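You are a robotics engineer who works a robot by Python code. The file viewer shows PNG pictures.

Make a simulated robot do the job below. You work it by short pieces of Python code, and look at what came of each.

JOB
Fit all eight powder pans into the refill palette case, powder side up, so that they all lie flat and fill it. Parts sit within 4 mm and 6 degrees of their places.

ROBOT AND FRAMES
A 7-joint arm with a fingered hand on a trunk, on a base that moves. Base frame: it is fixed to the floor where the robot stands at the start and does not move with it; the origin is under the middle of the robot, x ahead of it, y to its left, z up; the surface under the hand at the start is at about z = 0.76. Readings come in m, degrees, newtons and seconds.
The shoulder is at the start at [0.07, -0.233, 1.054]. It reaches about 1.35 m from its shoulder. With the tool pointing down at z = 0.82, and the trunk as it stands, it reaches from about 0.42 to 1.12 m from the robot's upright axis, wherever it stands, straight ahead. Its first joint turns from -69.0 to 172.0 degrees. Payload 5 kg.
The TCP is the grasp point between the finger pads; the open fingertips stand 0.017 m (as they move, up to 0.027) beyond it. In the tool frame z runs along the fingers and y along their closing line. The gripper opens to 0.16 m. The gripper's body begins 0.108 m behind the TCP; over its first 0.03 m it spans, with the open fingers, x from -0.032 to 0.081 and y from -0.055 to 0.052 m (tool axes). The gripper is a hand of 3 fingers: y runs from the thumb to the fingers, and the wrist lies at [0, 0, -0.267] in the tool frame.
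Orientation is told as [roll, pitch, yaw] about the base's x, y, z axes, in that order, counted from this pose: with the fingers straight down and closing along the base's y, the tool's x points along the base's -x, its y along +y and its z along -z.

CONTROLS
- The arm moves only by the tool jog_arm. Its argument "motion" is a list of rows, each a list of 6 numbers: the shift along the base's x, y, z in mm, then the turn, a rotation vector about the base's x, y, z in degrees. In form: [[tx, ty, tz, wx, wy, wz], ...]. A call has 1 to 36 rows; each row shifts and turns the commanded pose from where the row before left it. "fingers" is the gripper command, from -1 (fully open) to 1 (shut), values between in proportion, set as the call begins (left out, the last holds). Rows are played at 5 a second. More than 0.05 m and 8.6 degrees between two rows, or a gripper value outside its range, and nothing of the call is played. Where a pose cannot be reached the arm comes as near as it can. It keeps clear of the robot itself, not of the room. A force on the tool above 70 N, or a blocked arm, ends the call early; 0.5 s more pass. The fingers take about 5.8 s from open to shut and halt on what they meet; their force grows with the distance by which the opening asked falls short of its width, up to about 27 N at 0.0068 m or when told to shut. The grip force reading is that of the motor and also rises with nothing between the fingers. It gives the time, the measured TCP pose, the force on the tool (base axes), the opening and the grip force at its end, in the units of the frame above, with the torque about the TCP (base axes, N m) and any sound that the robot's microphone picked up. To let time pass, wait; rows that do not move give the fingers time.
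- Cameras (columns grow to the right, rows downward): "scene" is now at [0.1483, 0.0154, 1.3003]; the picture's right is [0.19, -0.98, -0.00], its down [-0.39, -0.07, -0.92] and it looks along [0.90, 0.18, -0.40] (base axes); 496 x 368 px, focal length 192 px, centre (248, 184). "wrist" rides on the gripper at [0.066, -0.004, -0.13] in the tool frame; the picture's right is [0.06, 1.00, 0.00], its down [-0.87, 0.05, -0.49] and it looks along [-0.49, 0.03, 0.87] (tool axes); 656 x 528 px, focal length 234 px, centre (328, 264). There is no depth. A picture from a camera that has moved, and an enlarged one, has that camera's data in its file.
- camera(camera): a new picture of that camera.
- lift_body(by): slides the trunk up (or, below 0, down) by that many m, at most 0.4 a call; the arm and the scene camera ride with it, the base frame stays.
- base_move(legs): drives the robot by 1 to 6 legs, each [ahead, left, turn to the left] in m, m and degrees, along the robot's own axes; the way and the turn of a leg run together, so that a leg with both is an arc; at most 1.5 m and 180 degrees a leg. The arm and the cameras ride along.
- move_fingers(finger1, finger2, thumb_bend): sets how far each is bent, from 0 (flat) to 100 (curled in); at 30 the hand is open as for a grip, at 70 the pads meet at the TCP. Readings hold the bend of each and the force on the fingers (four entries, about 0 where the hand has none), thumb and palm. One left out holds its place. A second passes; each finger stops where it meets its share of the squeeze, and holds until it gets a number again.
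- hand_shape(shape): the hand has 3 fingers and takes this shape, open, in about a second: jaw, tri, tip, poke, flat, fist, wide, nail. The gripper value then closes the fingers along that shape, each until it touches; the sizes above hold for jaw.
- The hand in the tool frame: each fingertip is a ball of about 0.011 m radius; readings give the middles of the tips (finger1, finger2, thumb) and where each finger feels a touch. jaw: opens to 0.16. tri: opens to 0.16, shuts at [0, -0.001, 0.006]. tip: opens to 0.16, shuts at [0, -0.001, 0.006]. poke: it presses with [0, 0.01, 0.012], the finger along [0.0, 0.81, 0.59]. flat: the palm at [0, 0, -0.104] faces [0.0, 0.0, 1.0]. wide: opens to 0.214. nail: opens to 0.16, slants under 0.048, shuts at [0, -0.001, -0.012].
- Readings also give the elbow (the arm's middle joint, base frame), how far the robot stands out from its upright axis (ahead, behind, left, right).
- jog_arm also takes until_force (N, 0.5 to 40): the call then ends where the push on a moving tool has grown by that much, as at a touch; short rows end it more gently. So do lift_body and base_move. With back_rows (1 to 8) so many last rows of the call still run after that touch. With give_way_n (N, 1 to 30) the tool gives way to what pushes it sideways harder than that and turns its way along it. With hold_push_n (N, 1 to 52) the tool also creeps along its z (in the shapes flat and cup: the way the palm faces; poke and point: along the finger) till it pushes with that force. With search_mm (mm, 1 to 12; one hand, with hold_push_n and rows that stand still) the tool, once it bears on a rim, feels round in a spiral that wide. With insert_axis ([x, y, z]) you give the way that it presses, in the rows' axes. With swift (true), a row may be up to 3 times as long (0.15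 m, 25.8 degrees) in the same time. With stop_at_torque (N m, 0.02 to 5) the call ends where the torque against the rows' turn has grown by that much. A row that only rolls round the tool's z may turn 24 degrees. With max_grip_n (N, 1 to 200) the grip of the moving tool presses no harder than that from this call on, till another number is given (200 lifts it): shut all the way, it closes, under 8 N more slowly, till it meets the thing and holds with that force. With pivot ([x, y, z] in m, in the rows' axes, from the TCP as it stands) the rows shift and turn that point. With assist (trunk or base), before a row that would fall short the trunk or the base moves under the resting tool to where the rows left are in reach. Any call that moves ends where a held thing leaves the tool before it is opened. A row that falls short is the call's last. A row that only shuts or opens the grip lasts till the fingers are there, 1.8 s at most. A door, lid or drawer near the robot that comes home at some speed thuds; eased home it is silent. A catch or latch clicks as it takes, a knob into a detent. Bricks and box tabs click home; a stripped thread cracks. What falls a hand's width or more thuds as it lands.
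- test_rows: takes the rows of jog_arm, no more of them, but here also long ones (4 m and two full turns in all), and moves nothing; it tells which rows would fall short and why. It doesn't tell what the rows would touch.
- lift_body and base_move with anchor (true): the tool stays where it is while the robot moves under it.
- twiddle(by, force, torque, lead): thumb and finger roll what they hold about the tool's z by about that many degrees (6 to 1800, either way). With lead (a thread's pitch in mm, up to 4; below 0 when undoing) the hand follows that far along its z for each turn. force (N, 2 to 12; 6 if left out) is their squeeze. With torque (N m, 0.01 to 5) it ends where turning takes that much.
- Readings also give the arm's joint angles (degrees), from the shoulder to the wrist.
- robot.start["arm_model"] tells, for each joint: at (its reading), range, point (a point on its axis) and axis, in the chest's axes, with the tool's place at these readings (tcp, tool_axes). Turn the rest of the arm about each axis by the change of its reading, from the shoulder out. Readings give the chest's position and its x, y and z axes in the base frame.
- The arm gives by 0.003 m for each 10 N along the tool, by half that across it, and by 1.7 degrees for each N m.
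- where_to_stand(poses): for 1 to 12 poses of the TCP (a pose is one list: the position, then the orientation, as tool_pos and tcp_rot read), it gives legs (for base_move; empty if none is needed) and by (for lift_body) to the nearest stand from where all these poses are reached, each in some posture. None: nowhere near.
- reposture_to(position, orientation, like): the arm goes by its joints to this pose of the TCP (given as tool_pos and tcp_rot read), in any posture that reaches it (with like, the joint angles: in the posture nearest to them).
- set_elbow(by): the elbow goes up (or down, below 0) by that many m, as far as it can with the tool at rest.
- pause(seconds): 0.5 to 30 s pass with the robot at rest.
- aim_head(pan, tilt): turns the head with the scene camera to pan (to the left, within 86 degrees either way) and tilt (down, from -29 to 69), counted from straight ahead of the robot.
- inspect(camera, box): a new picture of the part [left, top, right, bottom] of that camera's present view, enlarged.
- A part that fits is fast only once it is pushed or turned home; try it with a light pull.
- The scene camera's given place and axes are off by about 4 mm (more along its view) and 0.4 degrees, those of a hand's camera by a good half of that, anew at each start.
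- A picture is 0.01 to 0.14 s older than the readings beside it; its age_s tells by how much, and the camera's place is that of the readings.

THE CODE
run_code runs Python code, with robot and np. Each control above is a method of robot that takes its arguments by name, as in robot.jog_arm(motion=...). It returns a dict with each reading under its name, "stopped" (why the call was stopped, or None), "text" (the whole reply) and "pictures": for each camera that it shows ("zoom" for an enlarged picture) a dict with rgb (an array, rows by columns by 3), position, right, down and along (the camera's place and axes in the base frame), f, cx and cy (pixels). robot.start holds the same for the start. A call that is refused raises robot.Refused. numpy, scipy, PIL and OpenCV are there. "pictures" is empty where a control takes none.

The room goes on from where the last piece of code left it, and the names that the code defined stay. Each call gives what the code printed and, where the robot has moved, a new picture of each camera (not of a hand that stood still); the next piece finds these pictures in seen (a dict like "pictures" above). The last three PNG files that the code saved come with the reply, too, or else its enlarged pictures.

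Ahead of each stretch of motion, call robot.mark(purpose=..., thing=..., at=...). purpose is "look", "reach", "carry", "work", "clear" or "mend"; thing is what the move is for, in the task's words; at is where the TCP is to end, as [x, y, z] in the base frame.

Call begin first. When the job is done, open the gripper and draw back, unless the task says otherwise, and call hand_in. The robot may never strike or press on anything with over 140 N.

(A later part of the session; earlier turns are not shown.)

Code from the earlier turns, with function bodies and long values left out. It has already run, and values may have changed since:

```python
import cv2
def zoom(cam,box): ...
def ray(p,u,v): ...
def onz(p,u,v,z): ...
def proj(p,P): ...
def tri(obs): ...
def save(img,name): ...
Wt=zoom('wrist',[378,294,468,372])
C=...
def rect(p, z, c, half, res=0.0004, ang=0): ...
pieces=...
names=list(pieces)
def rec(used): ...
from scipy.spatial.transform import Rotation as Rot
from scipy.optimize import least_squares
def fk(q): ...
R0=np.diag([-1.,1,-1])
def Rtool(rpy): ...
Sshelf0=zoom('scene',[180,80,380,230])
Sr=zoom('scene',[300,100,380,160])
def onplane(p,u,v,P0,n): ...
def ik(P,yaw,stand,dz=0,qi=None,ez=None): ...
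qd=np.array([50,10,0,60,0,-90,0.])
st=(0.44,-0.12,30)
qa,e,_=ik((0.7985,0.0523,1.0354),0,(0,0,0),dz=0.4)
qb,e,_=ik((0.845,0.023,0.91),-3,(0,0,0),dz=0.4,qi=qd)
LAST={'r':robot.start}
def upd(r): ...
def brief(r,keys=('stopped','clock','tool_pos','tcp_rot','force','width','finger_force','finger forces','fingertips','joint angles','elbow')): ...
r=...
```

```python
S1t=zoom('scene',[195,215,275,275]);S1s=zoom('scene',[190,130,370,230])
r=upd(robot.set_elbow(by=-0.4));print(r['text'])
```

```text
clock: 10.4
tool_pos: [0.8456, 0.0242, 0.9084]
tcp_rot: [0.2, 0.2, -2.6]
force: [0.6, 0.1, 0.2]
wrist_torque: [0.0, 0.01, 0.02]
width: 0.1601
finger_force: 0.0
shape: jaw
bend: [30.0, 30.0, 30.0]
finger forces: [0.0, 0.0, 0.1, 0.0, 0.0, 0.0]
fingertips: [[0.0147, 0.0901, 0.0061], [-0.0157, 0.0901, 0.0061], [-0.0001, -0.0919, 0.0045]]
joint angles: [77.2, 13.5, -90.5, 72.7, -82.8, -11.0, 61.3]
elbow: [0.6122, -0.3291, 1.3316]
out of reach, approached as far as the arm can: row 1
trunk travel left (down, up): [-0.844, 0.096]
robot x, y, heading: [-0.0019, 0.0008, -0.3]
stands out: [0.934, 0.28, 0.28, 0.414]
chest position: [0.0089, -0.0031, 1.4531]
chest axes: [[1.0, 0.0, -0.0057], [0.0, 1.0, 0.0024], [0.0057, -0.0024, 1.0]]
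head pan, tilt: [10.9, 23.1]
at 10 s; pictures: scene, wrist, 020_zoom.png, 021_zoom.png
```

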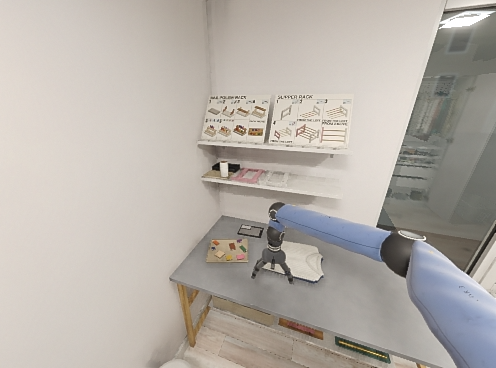

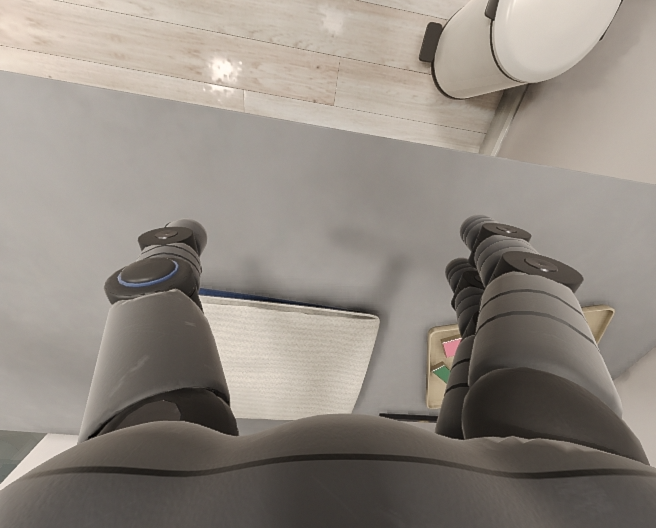

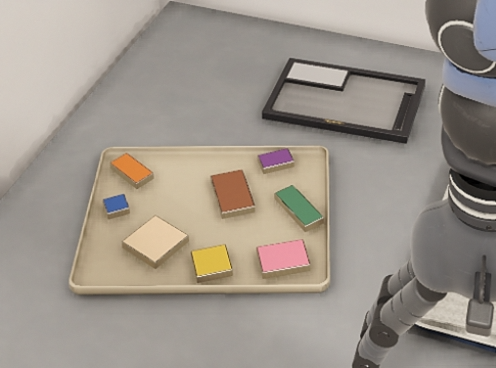

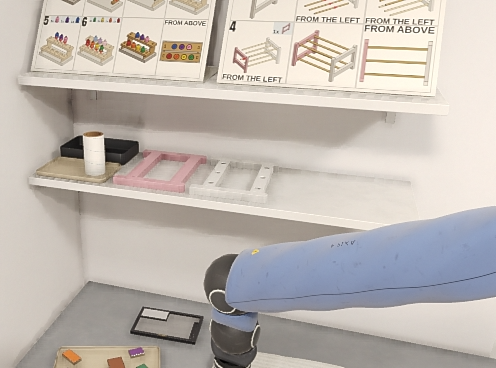

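```python
S2=seen['scene']
print(tri([(Sshelf0,38,96),(S1s,29,184)]))
def ikq6(P,yaw,dz,q6,qi,stand=(0,0,0)):
    Rb=Rot.from_euler('z',stand[2],degrees=True).as_matrix();c=np.array([stand[0],stand[1],1.054+dz])
    Pl=Rb.T@(np.array(P)-c);Rl=Rb.T@Rtool([0,0,yaw])
    def f(q):
        p,R,pts=fk(q);return np.r_[(p-Pl)*100,Rot.from_matrix(R@Rl.T).as_rotvec()*30,(q[5]-q6)]
    s=least_squares(f,qi);return s.x,np.linalg.norm(s.fun),(Rb@fk(s.x)[2].T).T+c
qa=np.array(r['joint angles']);q=qa.copy();cand={}
for q6 in range(-10,-120,-10):
    q,e,pts=ikq6((0.8366,0.027,0.913),-3,0.4,q6,q);cand[q6]=q.copy()
    dev=max(np.linalg.norm(fk(qa+(q-qa)*t)[0]-fk(qa)[0]) for t in np.linspace(0,1,11))
    print(q.round(0),round(e,3),pts[3].round(2),round(dev,3))
S2s=zoom('scene',[280,160,370,228])
```

```text
(array([1.2945, 0.5702, 1.2004]), [array([-0.2, -0. ]), array([ 0.1, -0. ])])
[ 77.  13. -91.  72. -82. -10.  61.] 0.0 [ 0.61 -0.33  1.34] 0.004
[ 71.  13. -78.  70. -90. -20.  58.] 0.0 [ 0.59 -0.32  1.28] 0.004
[ 64.  11. -66.  68. -98. -30.  57.] 0.0 [ 0.58 -0.3   1.23] 0.009
[  59.    8.  -54.   65. -105.  -40.   56.] 0.0 [ 0.56 -0.28  1.19] 0.02
[  55.    4.  -43.   63. -113.  -50.   57.] 0.0 [ 0.54 -0.24  1.16] 0.034
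[  53.   -1.  -32.   59. -123.  -60.   61.] 0.0 [ 0.53 -0.2   1.14] 0.049
[  52.   -6.  -22.   54. -137.  -70.   70.] 0.0 [ 0.53 -0.16  1.14] 0.064
[  53.  -13.  -12.   45. -167.  -80.   98.] 0.0 [ 0.53 -0.1   1.16] 0.087
[  60.  -16.   -9.   27. -180.  -90.  112.] 2.129 [ 0.55 -0.07  1.22] 0.13
[  67.  -17.   -7.    8. -180. -100.  112.] 2.713 [ 0.57 -0.06  1.29] 0.184
[  73.  -18.   -5.   -8. -180. -110.  112.] 1.999 [ 0.59 -0.06  1.34] 0.232
at 10 s; pictures: 024_zoom.png
```

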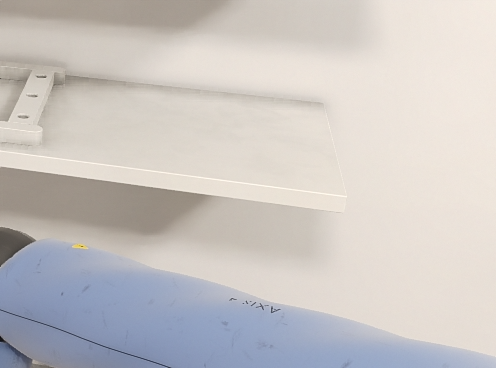

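```python
print(tri([(Sr,365,148),(S2s,344,212)]))
def ikq(P,yaw,dz,j,val,qi,stand=(0,0,0)):
    Rb=Rot.from_euler('z',stand[2],degrees=True).as_matrix();c=np.array([stand[0],stand[1],1.054+dz])
    Pl=Rb.T@(np.array(P)-c);Rl=Rb.T@Rtool([0,0,yaw])
    def f(q):
        p,R,pts=fk(q);return np.r_[(p-Pl)*100,Rot.from_matrix(R@Rl.T).as_rotvec()*30,(q[j]-val)]
    s=least_squares(f,qi);return s.x,np.linalg.norm(s.fun),(Rb@fk(s.x)[2].T).T+c
for P in [(0.8366,0.027,0.91),(0.87,0.027,0.90)]:
  for q5 in (0,-15,-30,-45):
    q,e,pts=ikq(P,-3,0.4,4,q5,np.array([32,-6,-14,81,0,-114,-65.]))
    tr=np.array([fk(qa+(q-qa)*t)[0]-fk(qa)[0] for t in np.linspace(0,1,21)])
    print(q.round(1),round(e,3),pts[3].round(2),np.linalg.norm(tr,axis=1).max().round(3),tr.min(0).round(3),tr.max(0).round(3))
```

```text
(array([ 1.1763, -0.3204,  1.1991]), [array([ 0.2, -0. ]), array([-0.2,  0.1])])
[  30.    -9.7  -15.9   82.8    0.  -114.4  -68.5] 0.0 [ 0.37 -0.13  1.  ] 0.308 [-0.    -0.001 -0.007] [0.153 0.25  0.145]
[  29.5  -12.9   -9.4   82.5  -15.  -114.8  -58.7] 0.0 [ 0.37 -0.1   1.  ] 0.313 [-0.    -0.001 -0.007] [0.141 0.256 0.152]
[  29.7  -16.4   -2.6   81.4  -30.  -116.1  -48.9] 0.0 [ 0.37 -0.07  1.01] 0.318 [-0.    -0.001 -0.007] [0.133 0.26  0.164]
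[  30.8  -20.2    4.9   79.7  -45.  -118.5  -39.3] 0.0 [ 0.37 -0.04  1.02] 0.326 [-0.    -0.001 -0.007] [0.129 0.26  0.181]
[  32.9  -10.   -14.8   76.8   -0.  -111.3  -69.2] 0.0 [ 0.4  -0.12  1.01] 0.314 [ 0.    -0.001 -0.017] [0.18  0.241 0.148]
[  32.6  -12.5   -8.8   76.4  -15.  -111.6  -58.8] 0.0 [ 0.39 -0.1   1.02] 0.313 [ 0.    -0.001 -0.017] [0.169 0.244 0.152]
[  33.1  -15.2   -2.6   75.2  -30.  -112.7  -48.3] 0.0 [ 0.39 -0.08  1.02] 0.313 [ 0.    -0.001 -0.017] [0.16  0.243 0.159]
[  34.2  -18.2    4.2   73.2  -45.  -114.8  -37.8] 0.0 [ 0.4  -0.06  1.04] 0.314 [ 0.    -0.001 -0.017] [0.154 0.238 0.171]
at 10 s; pictures: none, as the robot has not moved
```

```python
robot.mark(purpose='reach',thing='powder pans on the tray (low forearm for the shelf over the case)',at=[0.86,0.024,0.895])
try:
    r=upd(robot.reposture_to(position=[0.86,0.024,0.895],orientation=[0,0,-3],like=[31,-9,-16,80,3,-112,-70]));print(r['text'])
except robot.Refused as e: print('refused',e)
```

```text
clock: 15.3
tool_pos: [0.8611, 0.0247, 0.8949]
tcp_rot: [0.2, -0.3, -3.1]
force: [-0.3, 0.1, 0.5]
wrist_torque: [0.02, 0.0, 0.03]
width: 0.1601
finger_force: 0.1
shape: jaw
bend: [30.0, 30.0, 30.0]
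finger forces: [0.1, 0.1, 0.1, 0.1, 0.0, 0.0]
fingertips: [[0.0147, 0.0901, 0.0061], [-0.0157, 0.0901, 0.0061], [-0.0001, -0.0919, 0.0045]]
joint angles: [31.2, -9.4, -16.1, 80.3, 1.1, -112.2, -69.5]
elbow: [0.3875, -0.1342, 1.0033]
trunk travel left (down, up): [-0.844, 0.096]
robot x, y, heading: [-0.0019, 0.0008, -0.3]
stands out: [0.917, 0.28, 0.28, 0.315]
chest position: [0.0071, -0.0021, 1.4542]
chest axes: [[1.0, 0.0, -0.0044], [0.0, 1.0, 0.0013], [0.0044, -0.0013, 1.0]]
head pan, tilt: [10.9, 23.1]
at 15 s; pictures: scene, wrist
```

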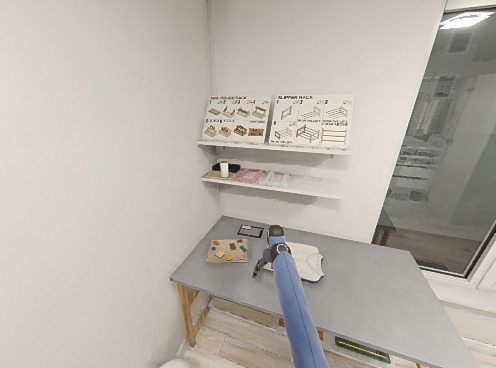

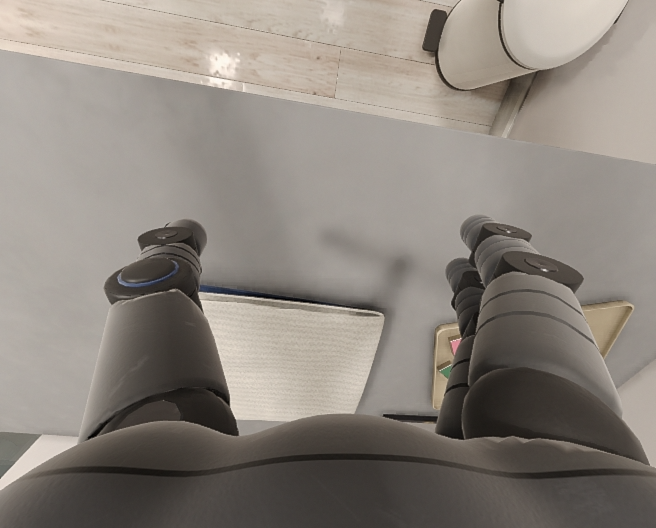

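```python
th=np.radians(30);s_=np.sin(th)/th;c_=(1-np.cos(th))/th
al=np.linalg.solve([[s_,-c_],[c_,s_]],[0.425,-0.12]);print(al)
robot.mark(purpose='reach',thing='brown powder pan',at=[1.158,0.33,0.895])
r=upd(robot.base_move(legs=[[float(al[0]),float(al[1]),30]]));print(r['text'])
```

```text
[ 0.3838 -0.2285]
clock: 18.4
tool_pos: [1.1476, 0.3292, 0.8963]
tcp_rot: [0.0, -0.1, 26.9]
force: [-0.8, -0.6, 0.1]
wrist_torque: [0.0, 0.03, 0.01]
width: 0.1601
finger_force: 0.1
shape: jaw
bend: [30.0, 30.0, 30.0]
finger forces: [0.0, 0.1, 0.0, 0.0, 0.0, 0.1]
fingertips: [[0.0147, 0.0901, 0.0061], [-0.0157, 0.0901, 0.0061], [-0.0001, -0.0919, 0.0045]]
joint angles: [31.2, -9.4, -16.2, 80.4, 1.1, -112.5, -69.3]
elbow: [0.8174, -0.0424, 0.9997]
trunk travel left (down, up): [-0.845, 0.095]
robot x, y, heading: [0.4134, -0.1218, 30.0]
stands out: [0.917, 0.28, 0.28, 0.314]
chest position: [0.4208, -0.1178, 1.4547]
chest axes: [[0.8667, 0.4989, -0.0038], [-0.4989, 0.8667, 0.0012], [0.0039, 0.0009, 1.0]]
head pan, tilt: [10.9, 23.1]
at 18 s; pictures: scene, wrist
```

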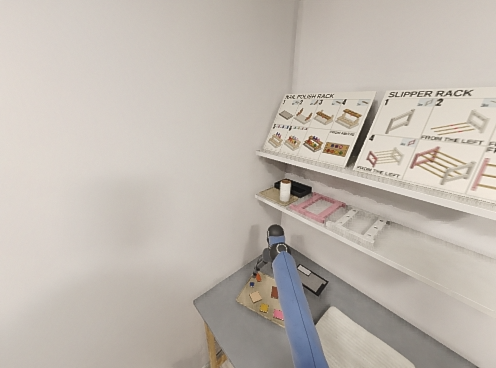

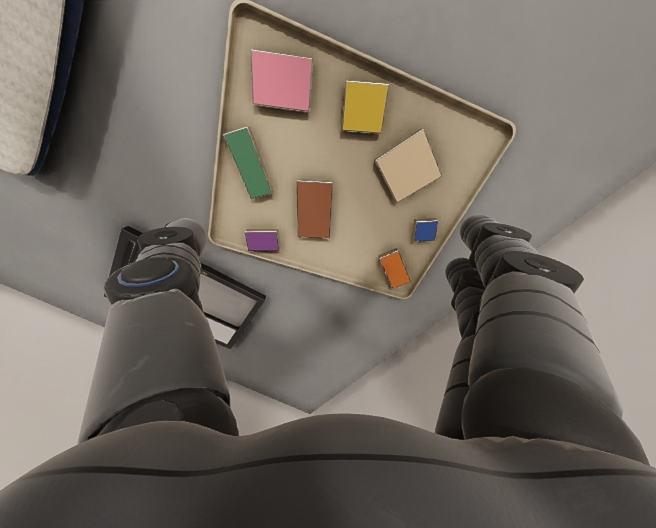

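```python
import time
def mosaic(cam,box,k=4):
    base=robot.camera(camera=cam)['pictures'][cam];H,Wd=base['rgb'].shape[:2]
    tw,th=Wd/k,H/k;l,t,rr,b=box
    out=np.zeros((int((b-t)*k),int((rr-l)*k),3),np.float32);wt=np.zeros(out.shape[:2],np.float32)
    P=dict(base);P['f']=base['f']*k;P['cx']=(base['cx']-l)*k;P['cy']=(base['cy']-t)*k
    nx=max(1,int(np.ceil((rr-l-4)/(tw-4))));ny=max(1,int(np.ceil((b-t-4)/(th-4))))
    for y in np.linspace(t,max(t,b-th),ny):
        for x in np.linspace(l,max(l,rr-tw),nx):
            x0,y0=int(round(x)),int(round(y))
            z=zoom(cam,[x0,y0,min(Wd,x0+int(round(tw))),min(H,y0+int(round(th)))])
            s=P['f']/z['f']
            M=np.array([[s,0,P['cx']-0.5-s*(z['cx']-0.5)],[0,s,P['cy']-0.5-s*(z['cy']-0.5)]])
            out+=cv2.warpAffine(z['rgb'].astype(np.float32),M,out.shape[1::-1]);wt+=cv2.warpAffine(np.ones(z['rgb'].shape[:2],np.float32),M,out.shape[1::-1])
    P['rgb']=(out/np.maximum(wt,1e-3)[...,None]).clip(0,255).astype(np.uint8)
    P['tool_pos']=np.array(LAST['r']['tool_pos']);P['tcp_rot']=np.array(LAST['r']['tcp_rot']);P['tips']=np.array(LAST['r']['fingertips'])
    return P
t0=time.time()
M1=mosaic('wrist',[200,0,524,310],4);print(time.time()-t0)
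print({a:b for a,b in M1.items() if a!='rgb'})
save(M1['rgb'],'a.png')
save(rect(M1,0.777,(1.125,0.34),(0.15,0.17),0.0003),'b.png')
```

```text
4.167844295501709
{'position': array([1.0906, 0.2984, 1.0267]), 'right': array([-0.5061,  0.8624, -0.0001]), 'down': array([0.75  , 0.4403, 0.4936]), 'along': array([ 0.4257,  0.2498, -0.8697]), 'f': 934.0, 'cx': 512.0, 'cy': 1056.0, 'age_s': 0.028, 'tool_pos': array([1.1476, 0.3292, 0.8963]), 'tcp_rot': array([ 0. , -0.1, 26.9]), 'tips': array([[ 0.0147,  0.0901,  0.0061],
       [-0.0157,  0.0901,  0.0061],
       [-0.0001, -0.0919,  0.0045]])}
at 18 s; pictures: a.png, b.png
```

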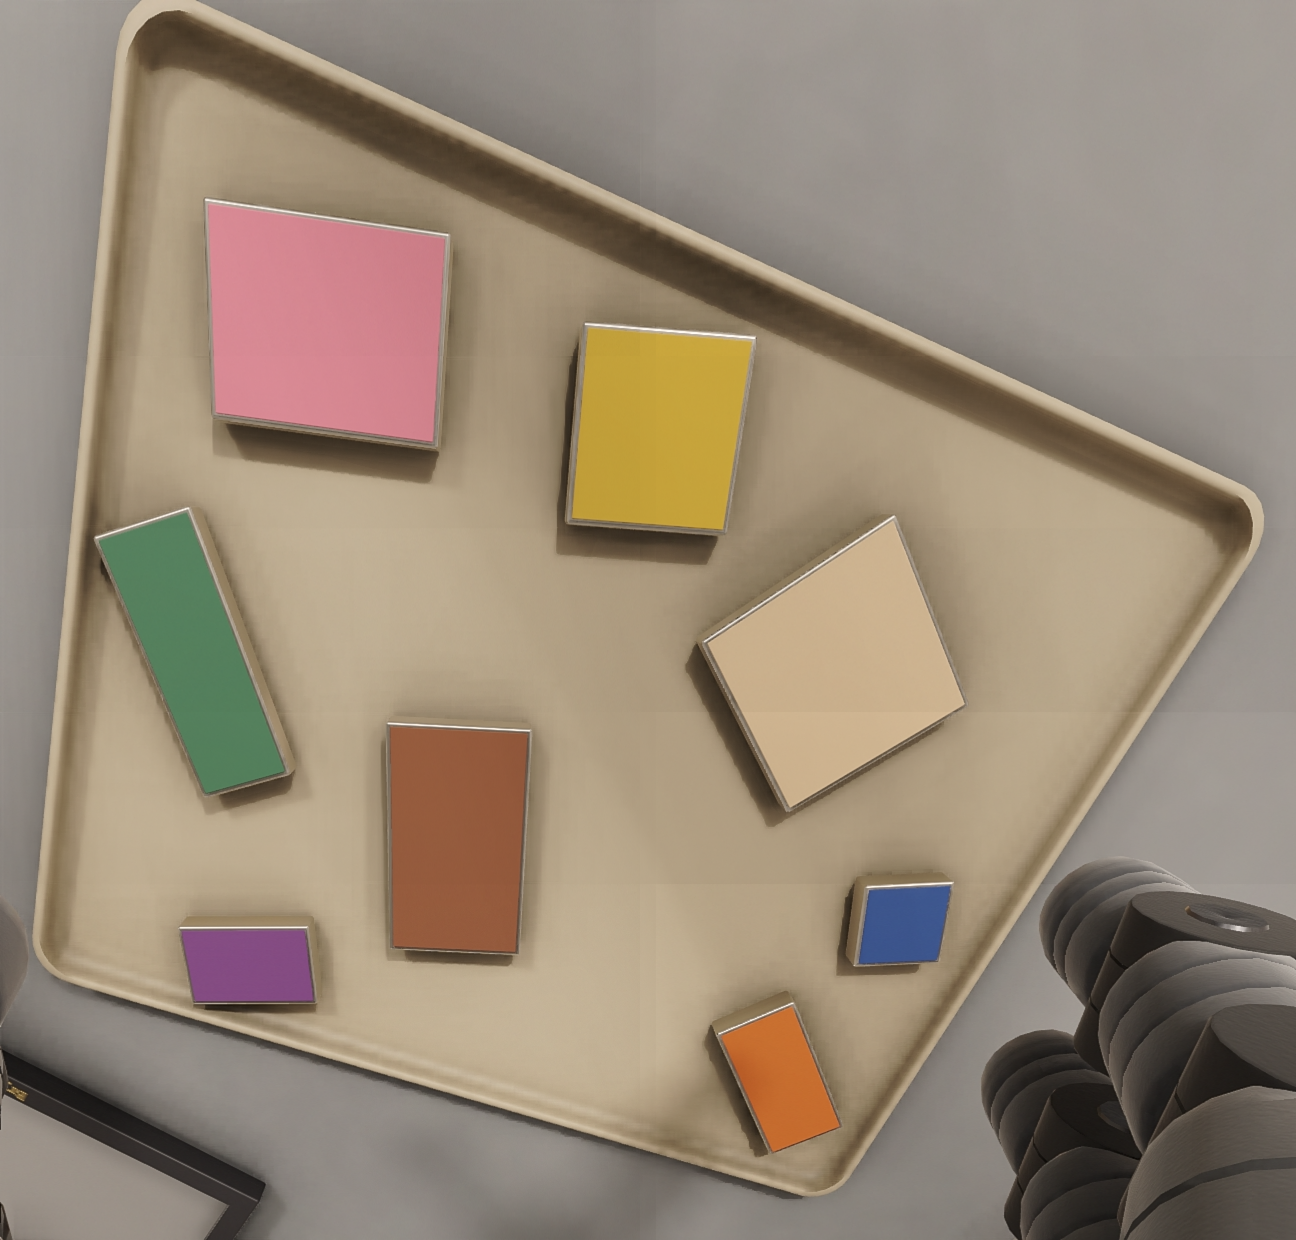

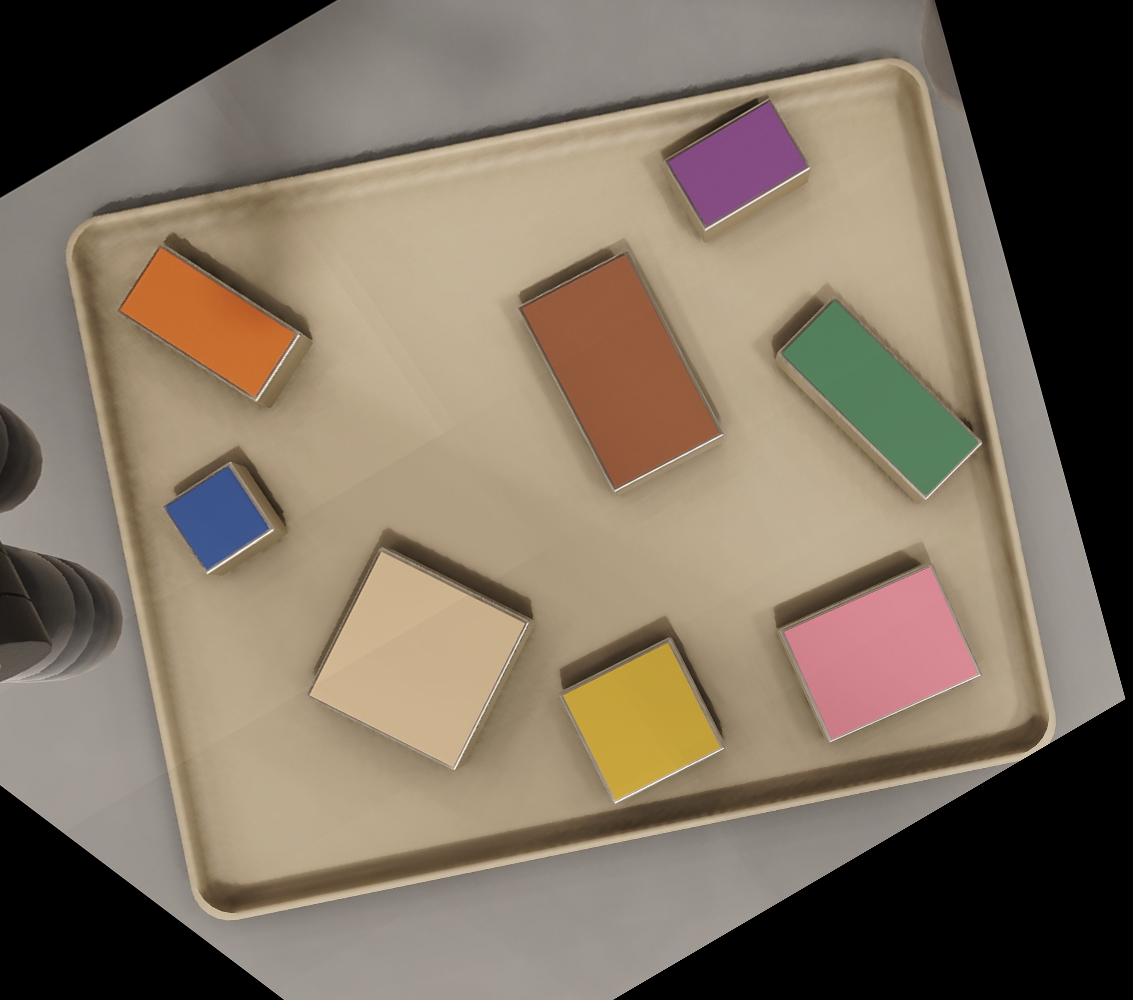

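```python
from scipy.ndimage import map_coordinates
def b2w(u,v): return np.array([1.125+0.15-v*0.0003,0.34+0.17-u*0.0003])
init={'pink':((881,653),114),'yellow':((643,720),116),'brown':((621,371),27),'green':((880,398),45),'purple':((737,164),120),'orange':((209,322),57),'blue':((219,517),123),'beige':((419,657),63)}
def corners(s,z):
    x,y,a,l,w=s;a=np.radians(a);e=np.array([np.cos(a),np.sin(a)]);n=np.array([-e[1],e[0]])
    return np.array([[*(np.array([x,y])+i*l/2*e+j*w/2*n),z] for i,j in [(1,1),(-1,1),(-1,-1),(1,-1)]])
def samp(p,uv):
    return np.stack([map_coordinates(p['rgb'][...,c].astype(np.float32),[uv[...,1]-.5,uv[...,0]-.5],order=1) for c in range(3)],-1)
def edgepts(p,s,z,rng=0.004,thr=0.16,N=24):
    Cn=corners(s,z);out=[];cen=Cn.mean(0)
    for i in range(4):
        A,B=Cn[i],Cn[(i+1)%4];n=(A+B)/2-cen;n/=np.linalg.norm(n)
        ts=np.linspace(.12,.88,N);ds=np.arange(-rng,rng,0.00004)
        P=A+(B-A)*ts[:,None,None]+n*ds[None,:,None];uv=proj(p,P);col=samp(p,uv)
        ref=np.median(col[:,:20].reshape(-1,3),0);pts=[];dd=[]
        for j in range(N):
            rj=np.median(col[j,:20],0)
            if np.linalg.norm(rj-ref)>0.12*np.linalg.norm(ref): continue
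            d=np.linalg.norm(col[j]-rj,axis=1)/max(1,np.linalg.norm(rj));k=np.argmax(d>thr)
            if k>20: pts.append(uv[j,k]);dd.append((ts[j],ds[k]))
        if len(pts)>=5:
            dd=np.array(dd);best=None
            for a in range(len(dd)):
                for b in range(a+2,len(dd)):
                    m=(dd[b,1]-dd[a,1])/(dd[b,0]-dd[a,0]);ok=abs(dd[:,1]-dd[a,1]-m*(dd[:,0]-dd[a,0]))<0.00018
                    if best is None or ok.sum()>best.sum(): best=ok
            out.append(np.array(pts)[best])
        else: out.append(np.zeros((0,2)))
    return out
def onzv(p,uv,z):
    uv=np.asarray(uv,float).reshape(-1,2)
    d=np.array(p['along'])+np.outer((uv[:,0]-p['cx'])/p['f'],p['right'])+np.outer((uv[:,1]-p['cy'])/p['f'],p['down'])
    o=np.array(p['position']);return o+d*((z-o[2])/d[:,2])[:,None]
def eres(p,E,s,z):
    Cn=corners(s,z);cen=Cn.mean(0);o=[]
    for i in range(4):
        m=(Cn[i]+Cn[(i+1)%4])/2;n=m-cen;n/=np.linalg.norm(n);o.append((onzv(p,E[i],z)-m)@n)
    return np.concatenate(o)*1000
def fitpan(p,s,z,rng=0.004):
    for it in range(2):
        E=edgepts(p,s,z,rng if it==0 else 0.002);s0=np.array(s)
        o=least_squares(lambda s:np.r_[eres(p,E,s,z),(s[3:]-s0[3:])*50],s,x_scale=[.001,.001,1,.001,.001],loss='soft_l1',f_scale=.2);s=o.x
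    return s,E,o.fun.std()
PAN={};OBS=[]
for k,((u,v),a) in init.items():
    s=[*b2w(u,v),a,pieces[k][0]*.013-.003,pieces[k][1]*.013-.003]
    s,E,e=fitpan(M1,s,0.777);PAN[k]=s;OBS.append((M1,k,E));print(k,s,[len(x) for x in E],round(e,3))
    if k in C:
        s,E,e=fitpan(Wt,s,0.777);OBS.append((Wt,k,E));print('   ',s,[len(x) for x in E],round(e,3))
def elev(p,A,B,z0,z1,res=0.00005):
    A=np.array(A[:2]);B=np.array(B[:2]);L_=np.linalg.norm(B-A)
    t=np.arange(-.003,L_+.003,res)/L_;z=np.arange(z1,z0,-res)
    P=np.zeros((len(z),len(t),3));P[...,:2]=A+(B-A)*t[:,None];P[...,2]=z[:,None]
    return samp(p,proj(p,P))
s,_,_=fitpan(Wt,PAN['purple'],0.777);s[3:]+=0.001;Cn=corners(s,0.777)
save(elev(Wt,Cn[0],Cn[1],0.760,0.780),'a.png')
```

```text
pink [  1.079    0.2456 113.9264   0.0485   0.0355] [24, 24, 24, 24] 0.078
    [  1.0755   0.2436 113.7375   0.0482   0.0352] [24, 24, 24, 24] 0.052
yellow [  1.0586   0.3174 116.6348   0.0353   0.0352] [24, 24, 24, 24] 0.021
    [  1.0552   0.3159 116.4932   0.0354   0.0353] [24, 24, 24, 24] 0.038
brown [ 1.1637  0.3237 27.5559  0.0609  0.0354] [24, 24, 24, 24] 0.033
    [ 1.1604  0.3219 27.4916  0.0609  0.0354] [24, 20, 24, 14] 0.078
green [ 1.1556  0.2459 45.2883  0.0607  0.0228] [24, 24, 24, 24] 0.038
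    [ 1.1519  0.2434 45.2164  0.0614  0.0225] [24, 18, 24, 22] 0.075
purple [  1.2257   0.2886 120.7045   0.0352   0.0225] [24, 24, 24, 24] 0.041
    [  1.2225   0.2864 120.5196   0.0352   0.0223] [21, 24, 20, 24] 0.061
orange [ 1.1783  0.4477 57.1363  0.048   0.0224] [24, 24, 24, 24] 0.026
blue [  1.1195   0.4448 123.4038   0.0223   0.0222] [24, 24, 24, 24] 0.032
beige [ 1.0772  0.3848 63.4069  0.0482  0.0482] [24, 24, 24, 24] 0.024
at 18 s; pictures: a.png
```

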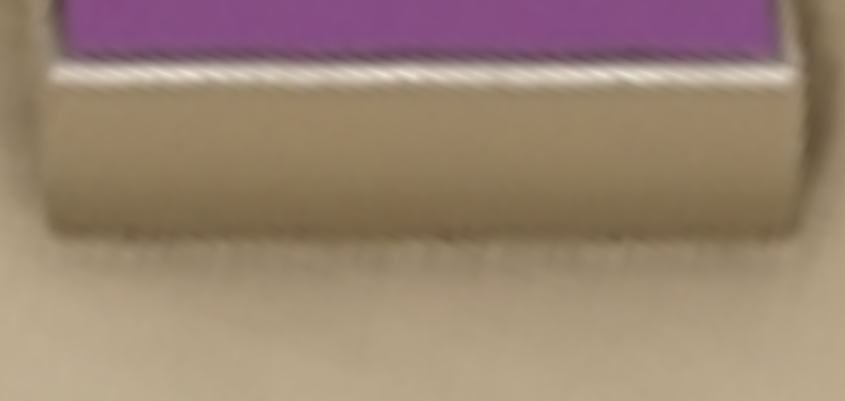

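```python
def gcmd(w): return float(np.clip(1-w/0.08,-1,1))
def ease(n):
    t=np.linspace(0,1,n+1);s=t*t*(3-2*t);return np.diff(0.6*s+0.4*t)
def rows_to(P,rpy,n=None,frm=None,v=0.03,wv=6):
    r=LAST['r'];p0,r0=(r['tool_pos'],r['tcp_rot']) if frm is None else frm
    d=(np.array(P)-np.array(p0))*1000
    w=np.degrees(Rot.from_matrix(Rtool(rpy)@Rtool(r0).T).as_rotvec())
    if n is None: n=max(1,int(np.ceil(np.linalg.norm(d)/1000/v)),int(np.ceil(np.linalg.norm(w)/wv)))
    return [[*map(float,d*a),*map(float,w*a)] for a in ease(n)]
robot.mark(purpose='reach',thing='brown powder pan',at=[1.1637,0.3237,0.78])
r=upd(robot.hand_shape(shape='nail'));brief(r)
r=upd(robot.jog_arm(motion=rows_to([1.1637,0.3237,0.815],[0,0,27.5],n=20),fingers=gcmd(0.040)));print(r['text'])
```

```text
{'stopped': None, 'clock': 19.3, 'tool_pos': [1.1492, 0.3295, 0.8958], 'tcp_rot': [0.0, -0.1, 26.9], 'force': [0.7, -0.2, 0.2], 'width': 0.1601, 'finger_force': 0.0, 'finger forces': [0.1, 0.0, 0.0, 0.0, 0.1, 0.1], 'fingertips': [[0.0147, 0.0901, 0.0061], [-0.0157, 0.0901, 0.0061], [-0.0001, -0.0919, 0.0045]], 'joint angles': [31.2, -9.4, -16.1, 80.2, 1.1, -112.4, -69.4], 'elbow': [0.8174, -0.0424, 0.9997]}
clock: 23.7
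tool_pos: [1.1625, 0.3243, 0.8144]
tcp_rot: [0.0, 0.1, 27.4]
force: [0.2, 0.5, -0.5]
wrist_torque: [0.03, 0.0, 0.01]
width: 0.0397
finger_force: 0.0
shape: nail
bend: [65.0, 65.0, 50.0]
finger forces: [0.0, 0.0, 0.0, 0.0, 0.1, 0.0]
fingertips: [[0.0147, 0.0298, -0.0117], [-0.0147, 0.03, -0.0123], [0.0005, -0.0325, -0.0124]]
joint angles: [29.8, -8.7, -14.9, 73.6, -0.2, -104.3, -70.0]
elbow: [0.8128, -0.0495, 0.9926]
joints allow a turn about the tool's z of: [300.0, -80.0]
trunk travel left (down, up): [-0.845, 0.095]
robot x, y, heading: [0.413, -0.1218, 30.0]
stands out: [0.925, 0.28, 0.28, 0.314]
chest position: [0.4212, -0.1177, 1.4547]
chest axes: [[0.8668, 0.4986, -0.0044], [-0.4986, 0.8668, 0.0014], [0.0045, 0.001, 1.0]]
head pan, tilt: [10.9, 23.1]
at 24 s; pictures: scene, wrist
```

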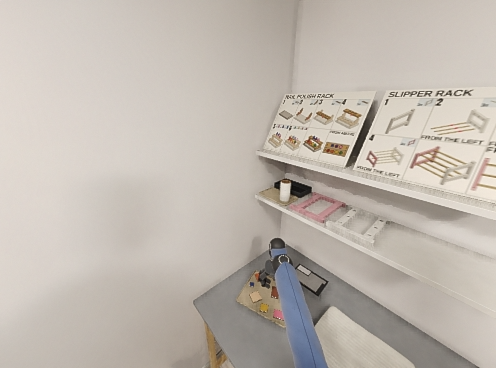

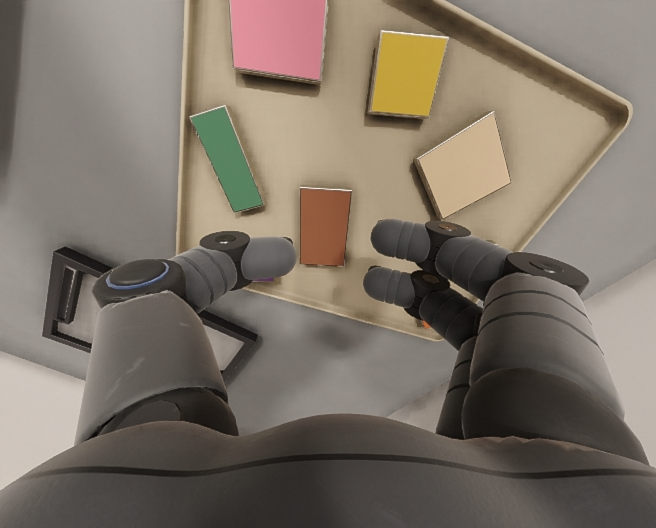

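```python
M2=mosaic('wrist',[180,0,520,330],4)
Ft=mosaic('wrist',[195,195,485,325],6)
Sh=zoom('scene',[240,255,300,300])
for k in ('yellow','brown','green','beige'):
    s,E,e=fitpan(M2,PAN[k],0.777);OBS.append((M2,k,E));print(k,s,s-PAN[k],[len(x) for x in E],round(e,3))
save(Ft['rgb'],'a.png');save(cv2.resize(Sh['rgb'],None,fx=2,fy=2,interpolation=cv2.INTER_CUBIC),'b.png')
def t2w(p,v): return p['tool_pos']+np.asarray(v)@Rtool(p['tcp_rot']).T
print(proj(Ft,t2w(Ft,Ft['tips'])))
for p in (M1,M2):
    R=Rtool(p['tcp_rot']);print(R.T@(p['position']-p['tool_pos']),R.T@p['right'],R.T@p['down'],R.T@p['along'])
```

```text
yellow [  1.0599   0.3176 116.6582   0.0353   0.0351] [ 0.0013  0.0001  0.0234 -0.     -0.0001] [24, 24, 24, 24] 0.022
brown [ 1.1648  0.3239 27.5297  0.0607  0.0352] [ 0.0011  0.0002 -0.0262 -0.0002 -0.0002] [20, 24, 24, 21] 0.042
green [ 1.1567  0.2462 45.3425  0.0605  0.0225] [ 0.0012  0.0003  0.0542 -0.0002 -0.0003] [24, 24, 24, 24] 0.034
beige [ 1.0783  0.3847 63.3744  0.0486  0.0482] [ 0.0011 -0.0001 -0.0326  0.0004 -0.    ] [24, 23, 24, 24] 0.025
[[1112.4541  258.6465]
 [1066.2737  526.3187]
 [ 442.1442  362.2077]]
[ 0.0645 -0.0017 -0.1305] [ 0.0612  0.9981 -0.    ] [-0.8689  0.0533 -0.4921] [-0.4911  0.0302  0.8706]
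[ 0.064  -0.0025 -0.1314] [ 0.0612  0.9982 -0.0015] [-0.8688  0.0526 -0.4923] [-0.4914  0.0315  0.8704]
at 24 s; pictures: a.png, b.png
```

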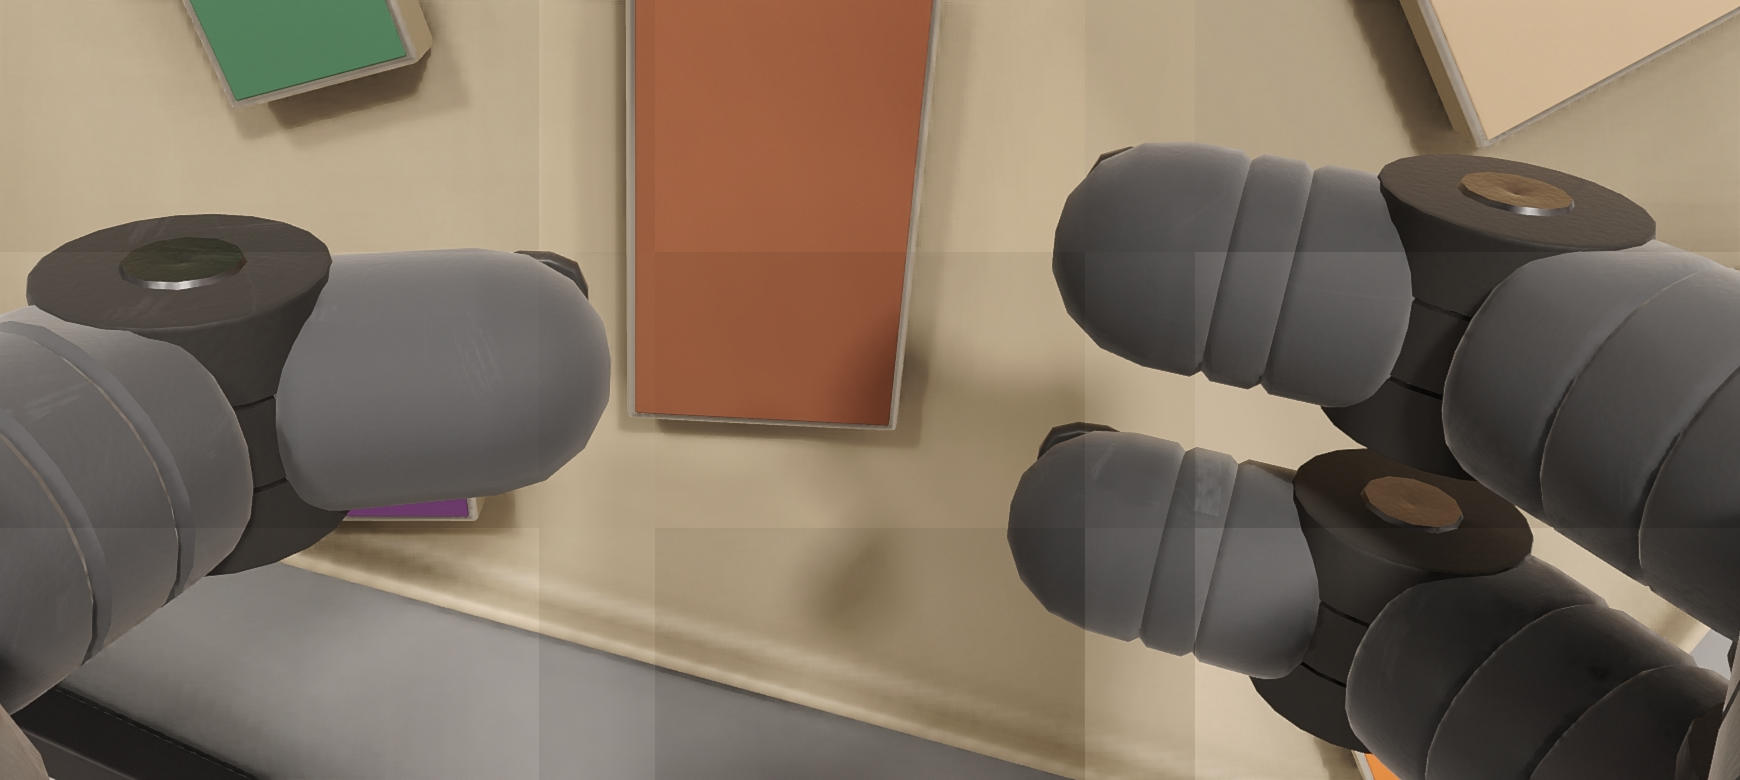

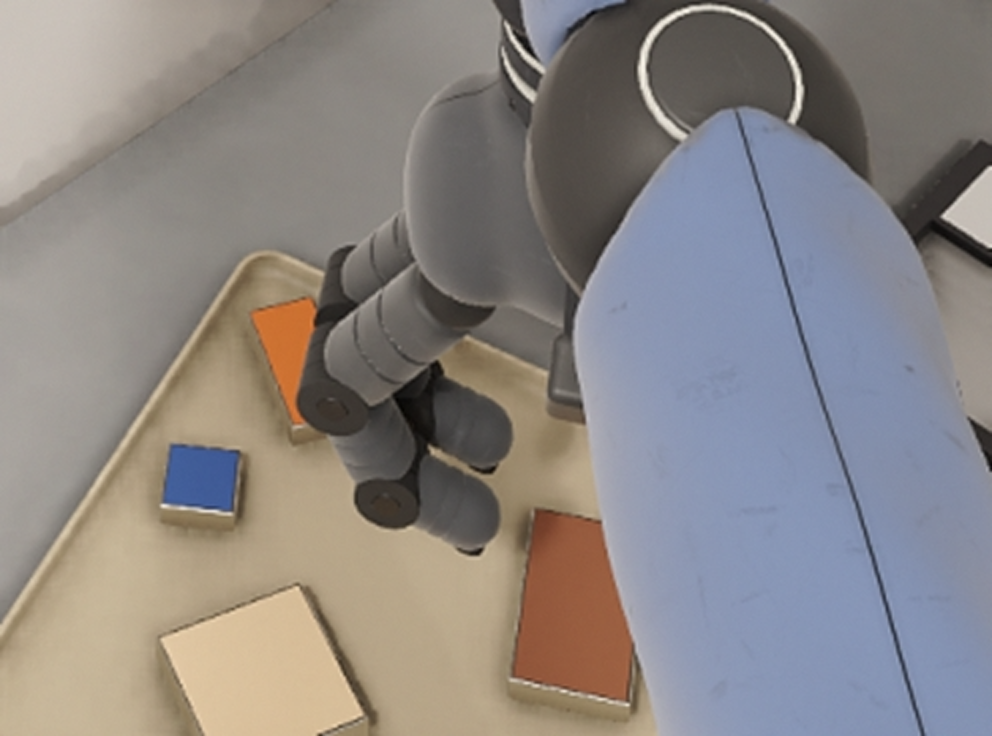

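```python
rc=robot.camera(camera='wrist');print(rc['text']);print({a:b for a,b in rc['pictures']['wrist'].items() if a!='rgb'})
sil=[[(1053,265),(1058,228),(1075,190),(1060,300),(1100,347),(1160,372),(1180,142)],[(1008,535),(1017,490),(1013,565),(1050,612),(1105,634),(1125,432)],[(610,370),(603,325),(603,415),(575,457),(545,481),(475,248)]]
RCT=np.array([[0.0612,0.9981,-0.0005],[-0.8689,0.0530,-0.4922],[-0.4912,0.0306,0.8705]]).T
u_,_,v_=np.linalg.svd(RCT);RCT=u_@v_
PCT=np.array([0.0642,-0.0021,-0.131])
def camR(p): return np.array([p['right'],p['down'],p['along']]).T
def toolof(p):
    R=camR(p)@RCT.T;return np.array(p['position'])-R@PCT,R
def corr(p,c):
    P,R=toolof(p);Rc=R@Rot.from_rotvec(np.radians(c[3:6])).as_matrix()@RCT
    q=dict(p);q['position']=P+R@(PCT+np.array(c[:3])/1000);q['right'],q['down'],q['along']=Rc.T;q['P']=P;q['R']=R;return q
def bundle(OBS,wsil=1.0):
    def f(x):
        c=x[:6];z=x[6]/1000;pitch,gap=x[7:9];o=[c[:3]/2.2*0.3,c[3:]/0.22*0.3]
        for p,k,E in OBS:
            i=names.index(k);s=[x[11+3*i]/1000,x[12+3*i]/1000,x[13+3*i],(pieces[k][0]*pitch-gap)/1000,(pieces[k][1]*pitch-gap)/1000]
            o.append(eres(corr(p,c),E,s,z)*0.15*(0.3 if p is Wt else 1))
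        q=corr(Ft,c)
        for j in range(3):
            X=q['P']+q['R']@Ft['tips'][j]-q['position']
            o.append([wsil*0.3*(np.linalg.norm(np.cross(ray(q,*uv),X))*1000-x[9+(j==2)]) for uv in sil[j]])
        return np.concatenate(o)
    x0=np.r_[np.zeros(6),777,12.9,3.4,11,12,np.concatenate([[PAN[k][0]*1000,PAN[k][1]*1000,PAN[k][2]] for k in names])]
    s=least_squares(f,x0);return s.x,s.cost
x,cst=bundle(OBS);print(x[:11],cst);print(x[11:].reshape(-1,3));CAL=x[:6]
q=corr(Ft,CAL)
def intool(q,uv,xp):
    d=q['R'].T@ray(q,*uv);o=q['R'].T@(q['position']-q['P']);return (o+d*(xp-o[0])/d[0])*1000
for nm,uv,xp in [('hub1',(1517,190),.0147+.0125),('hub2',(1413,501),-.0147+.0125),('hubT',(183,259),.0005+.0135),('nailT',(580,268),.006),('nail2',(1050,430),-.0147+.006),('nail1',(1100,155),.0147+.006)]: print(nm,intool(q,uv,xp))
print(q['P'],Rot.from_matrix(q['R']@R0).as_euler('xyz',degrees=True))
save(Ft['rgb'][:10,:10],'a.png')
```

```text
taken
{'position': array([1.107 , 0.2927, 0.9459]), 'right': array([-0.5137,  0.858 ,  0.0016]), 'down': array([0.7479, 0.4469, 0.4908]), 'along': array([ 0.4204,  0.2534, -0.8713]), 'f': 233.5, 'cx': 328.0, 'cy': 264.0, 'age_s': 0.04}
[  0.2656  -4.3047   1.3487   0.1623  -0.4623  -0.0693 772.9532  13.0013   3.1957  10.1685  11.8779] 1.0936852814793727
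[[1082.7863  241.3425  113.9574]
 [1062.2343  314.0103  116.7509]
 [1168.7787  320.6588   27.6429]
 [1160.6367  241.6693   45.2598]
 [1231.7355  285.0078  120.8179]
 [1183.2566  446.3003   57.2592]
 [1123.5707  442.9623  123.6106]
 [1080.8965  382.1923   63.5777]]
hub1 [ 27.2     54.0623 -21.9358]
hub2 [ -2.2     53.3696 -23.2889]
hubT [ 14.     -55.1934 -21.5815]
nailT [  6.     -24.9305  -1.1586]
nail2 [-8.7    24.355  -2.8025]
nail1 [20.7    25.0657 -0.399 ]
[1.1628 0.3241 0.8148] [ 0.0571  0.0924 27.4028]
at 24 s; pictures: a.png
```

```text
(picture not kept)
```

```python
ZP=x[6]/1000
for i,k in enumerate(names): PAN[k]=np.array([x[11+3*i]/1000,x[12+3*i]/1000,x[13+3*i],pieces[k][0]*.013-.0032,pieces[k][1]*.013-.0032])
s=PAN['brown'];yaw=s[2];ty=Rtool([0,0,yaw])[:,1]
P=np.array([s[0],s[1],0.7715])+ty*0.0007
robot.mark(purpose='reach',thing='brown powder pan',at=[float(P[0]),float(P[1]),0.77])
r=upd(robot.jog_arm(motion=rows_to(P,[0,0,yaw],n=7)));brief(r)
if max(r['finger forces'])<0.5:
    r=upd(robot.jog_arm(motion=[[0,0,-0.6,0,0,0]]*16,until_force=2));print(r['text'])
```

```text
{'stopped': None, 'clock': 25.6, 'tool_pos': [1.1692, 0.3213, 0.7719], 'tcp_rot': [0.1, 0.1, 27.4], 'force': [0.4, 0.2, -0.1], 'width': 0.0397, 'finger_force': 0.0, 'finger forces': [0.0, 0.1, 0.0, 0.1, 0.1, 0.0], 'fingertips': [[0.0147, 0.0298, -0.0117], [-0.0147, 0.03, -0.0123], [0.0005, -0.0325, -0.0124]], 'joint angles': [29.4, -8.4, -14.4, 69.4, -0.8, -99.8, -70.1], 'elbow': [0.8109, -0.0557, 0.9895]}
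clock: 27.4
tool_pos: [1.1693, 0.3199, 0.7699]
tcp_rot: [0.2, 0.0, 27.3]
force: [0.4, -0.3, 2.3]
wrist_torque: [0.08, 0.02, -0.02]
width: 0.0401
finger_force: 0.1
shape: nail
bend: [65.0, 65.0, 50.0]
finger forces: [0.1, 2.0, 0.0, 0.0, 0.0, 0.1]
fingertips: [[0.0147, 0.0298, -0.0117], [-0.0147, 0.03, -0.0123], [0.0005, -0.0325, -0.0124]]
touch: [-, [-0.0149, 0.0348, -0.0025], -]
joint angles: [29.3, -8.4, -14.3, 69.4, -0.8, -99.6, -70.1]
elbow: [0.8094, -0.0562, 0.9912]
joints allow a turn about the tool's z of: [310.0, -170.0]
trunk travel left (down, up): [-0.845, 0.095]
robot x, y, heading: [0.413, -0.1218, 30.0]
stands out: [0.926, 0.28, 0.28, 0.314]
chest position: [0.4211, -0.1179, 1.4547]
chest axes: [[0.8668, 0.4986, -0.0042], [-0.4986, 0.8668, 0.0015], [0.0044, 0.0009, 1.0]]
head pan, tilt: [10.9, 23.1]
stopped in row 7: the force on the tool changed by as much as was asked; the commanded pose now lies on the row's line, as far along as the tool got
at 27 s; pictures: scene, wrist
```

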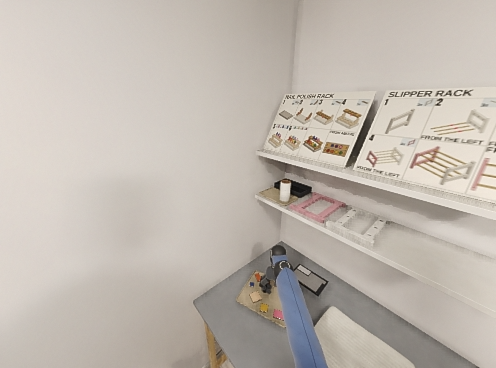

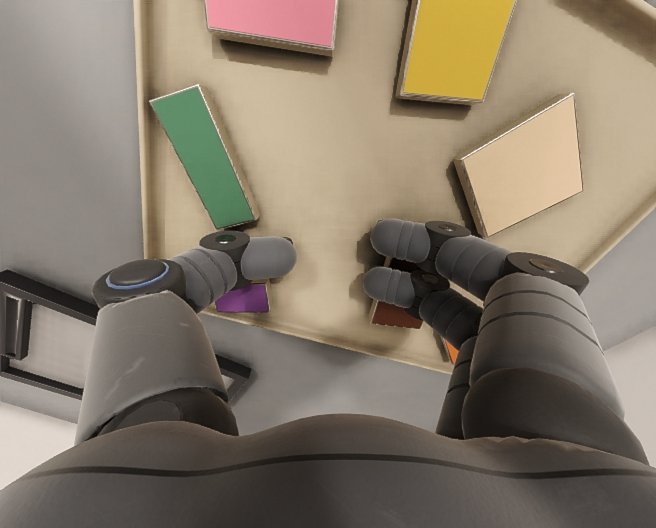

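```python
M3=mosaic('wrist',[130,0,600,400],3)
Sh=zoom('scene',[232,255,302,325])
q=corr(M3,CAL);print(q['P'])
save(M3['rgb'],'a.png');save(rect(q,ZP,(1.15,0.34),(0.13,0.15),0.0003),'b.png');save(cv2.resize(Sh['rgb'],None,fx=2,fy=2,interpolation=cv2.INTER_CUBIC),'c.png')
for k in ('green','beige'):
    s,E,e=fitpan(q,PAN[k],ZP);print(k,s,s-PAN[k],[len(x) for x in E],round(e,3))
```

```text
[1.1687 0.3195 0.7676]
green [ 1.1591  0.2415 45.3635  0.0603  0.0225] [-0.0016 -0.0002  0.1037 -0.0015 -0.0003] [24, 24, 24, 22] 0.044
beige [ 1.0806  0.3792 63.6962  0.0485  0.0478] [-0.0003 -0.003   0.1185 -0.0003 -0.001 ] [24, 24, 24, 24] 0.025
at 27 s; pictures: a.png, b.png, c.png
```

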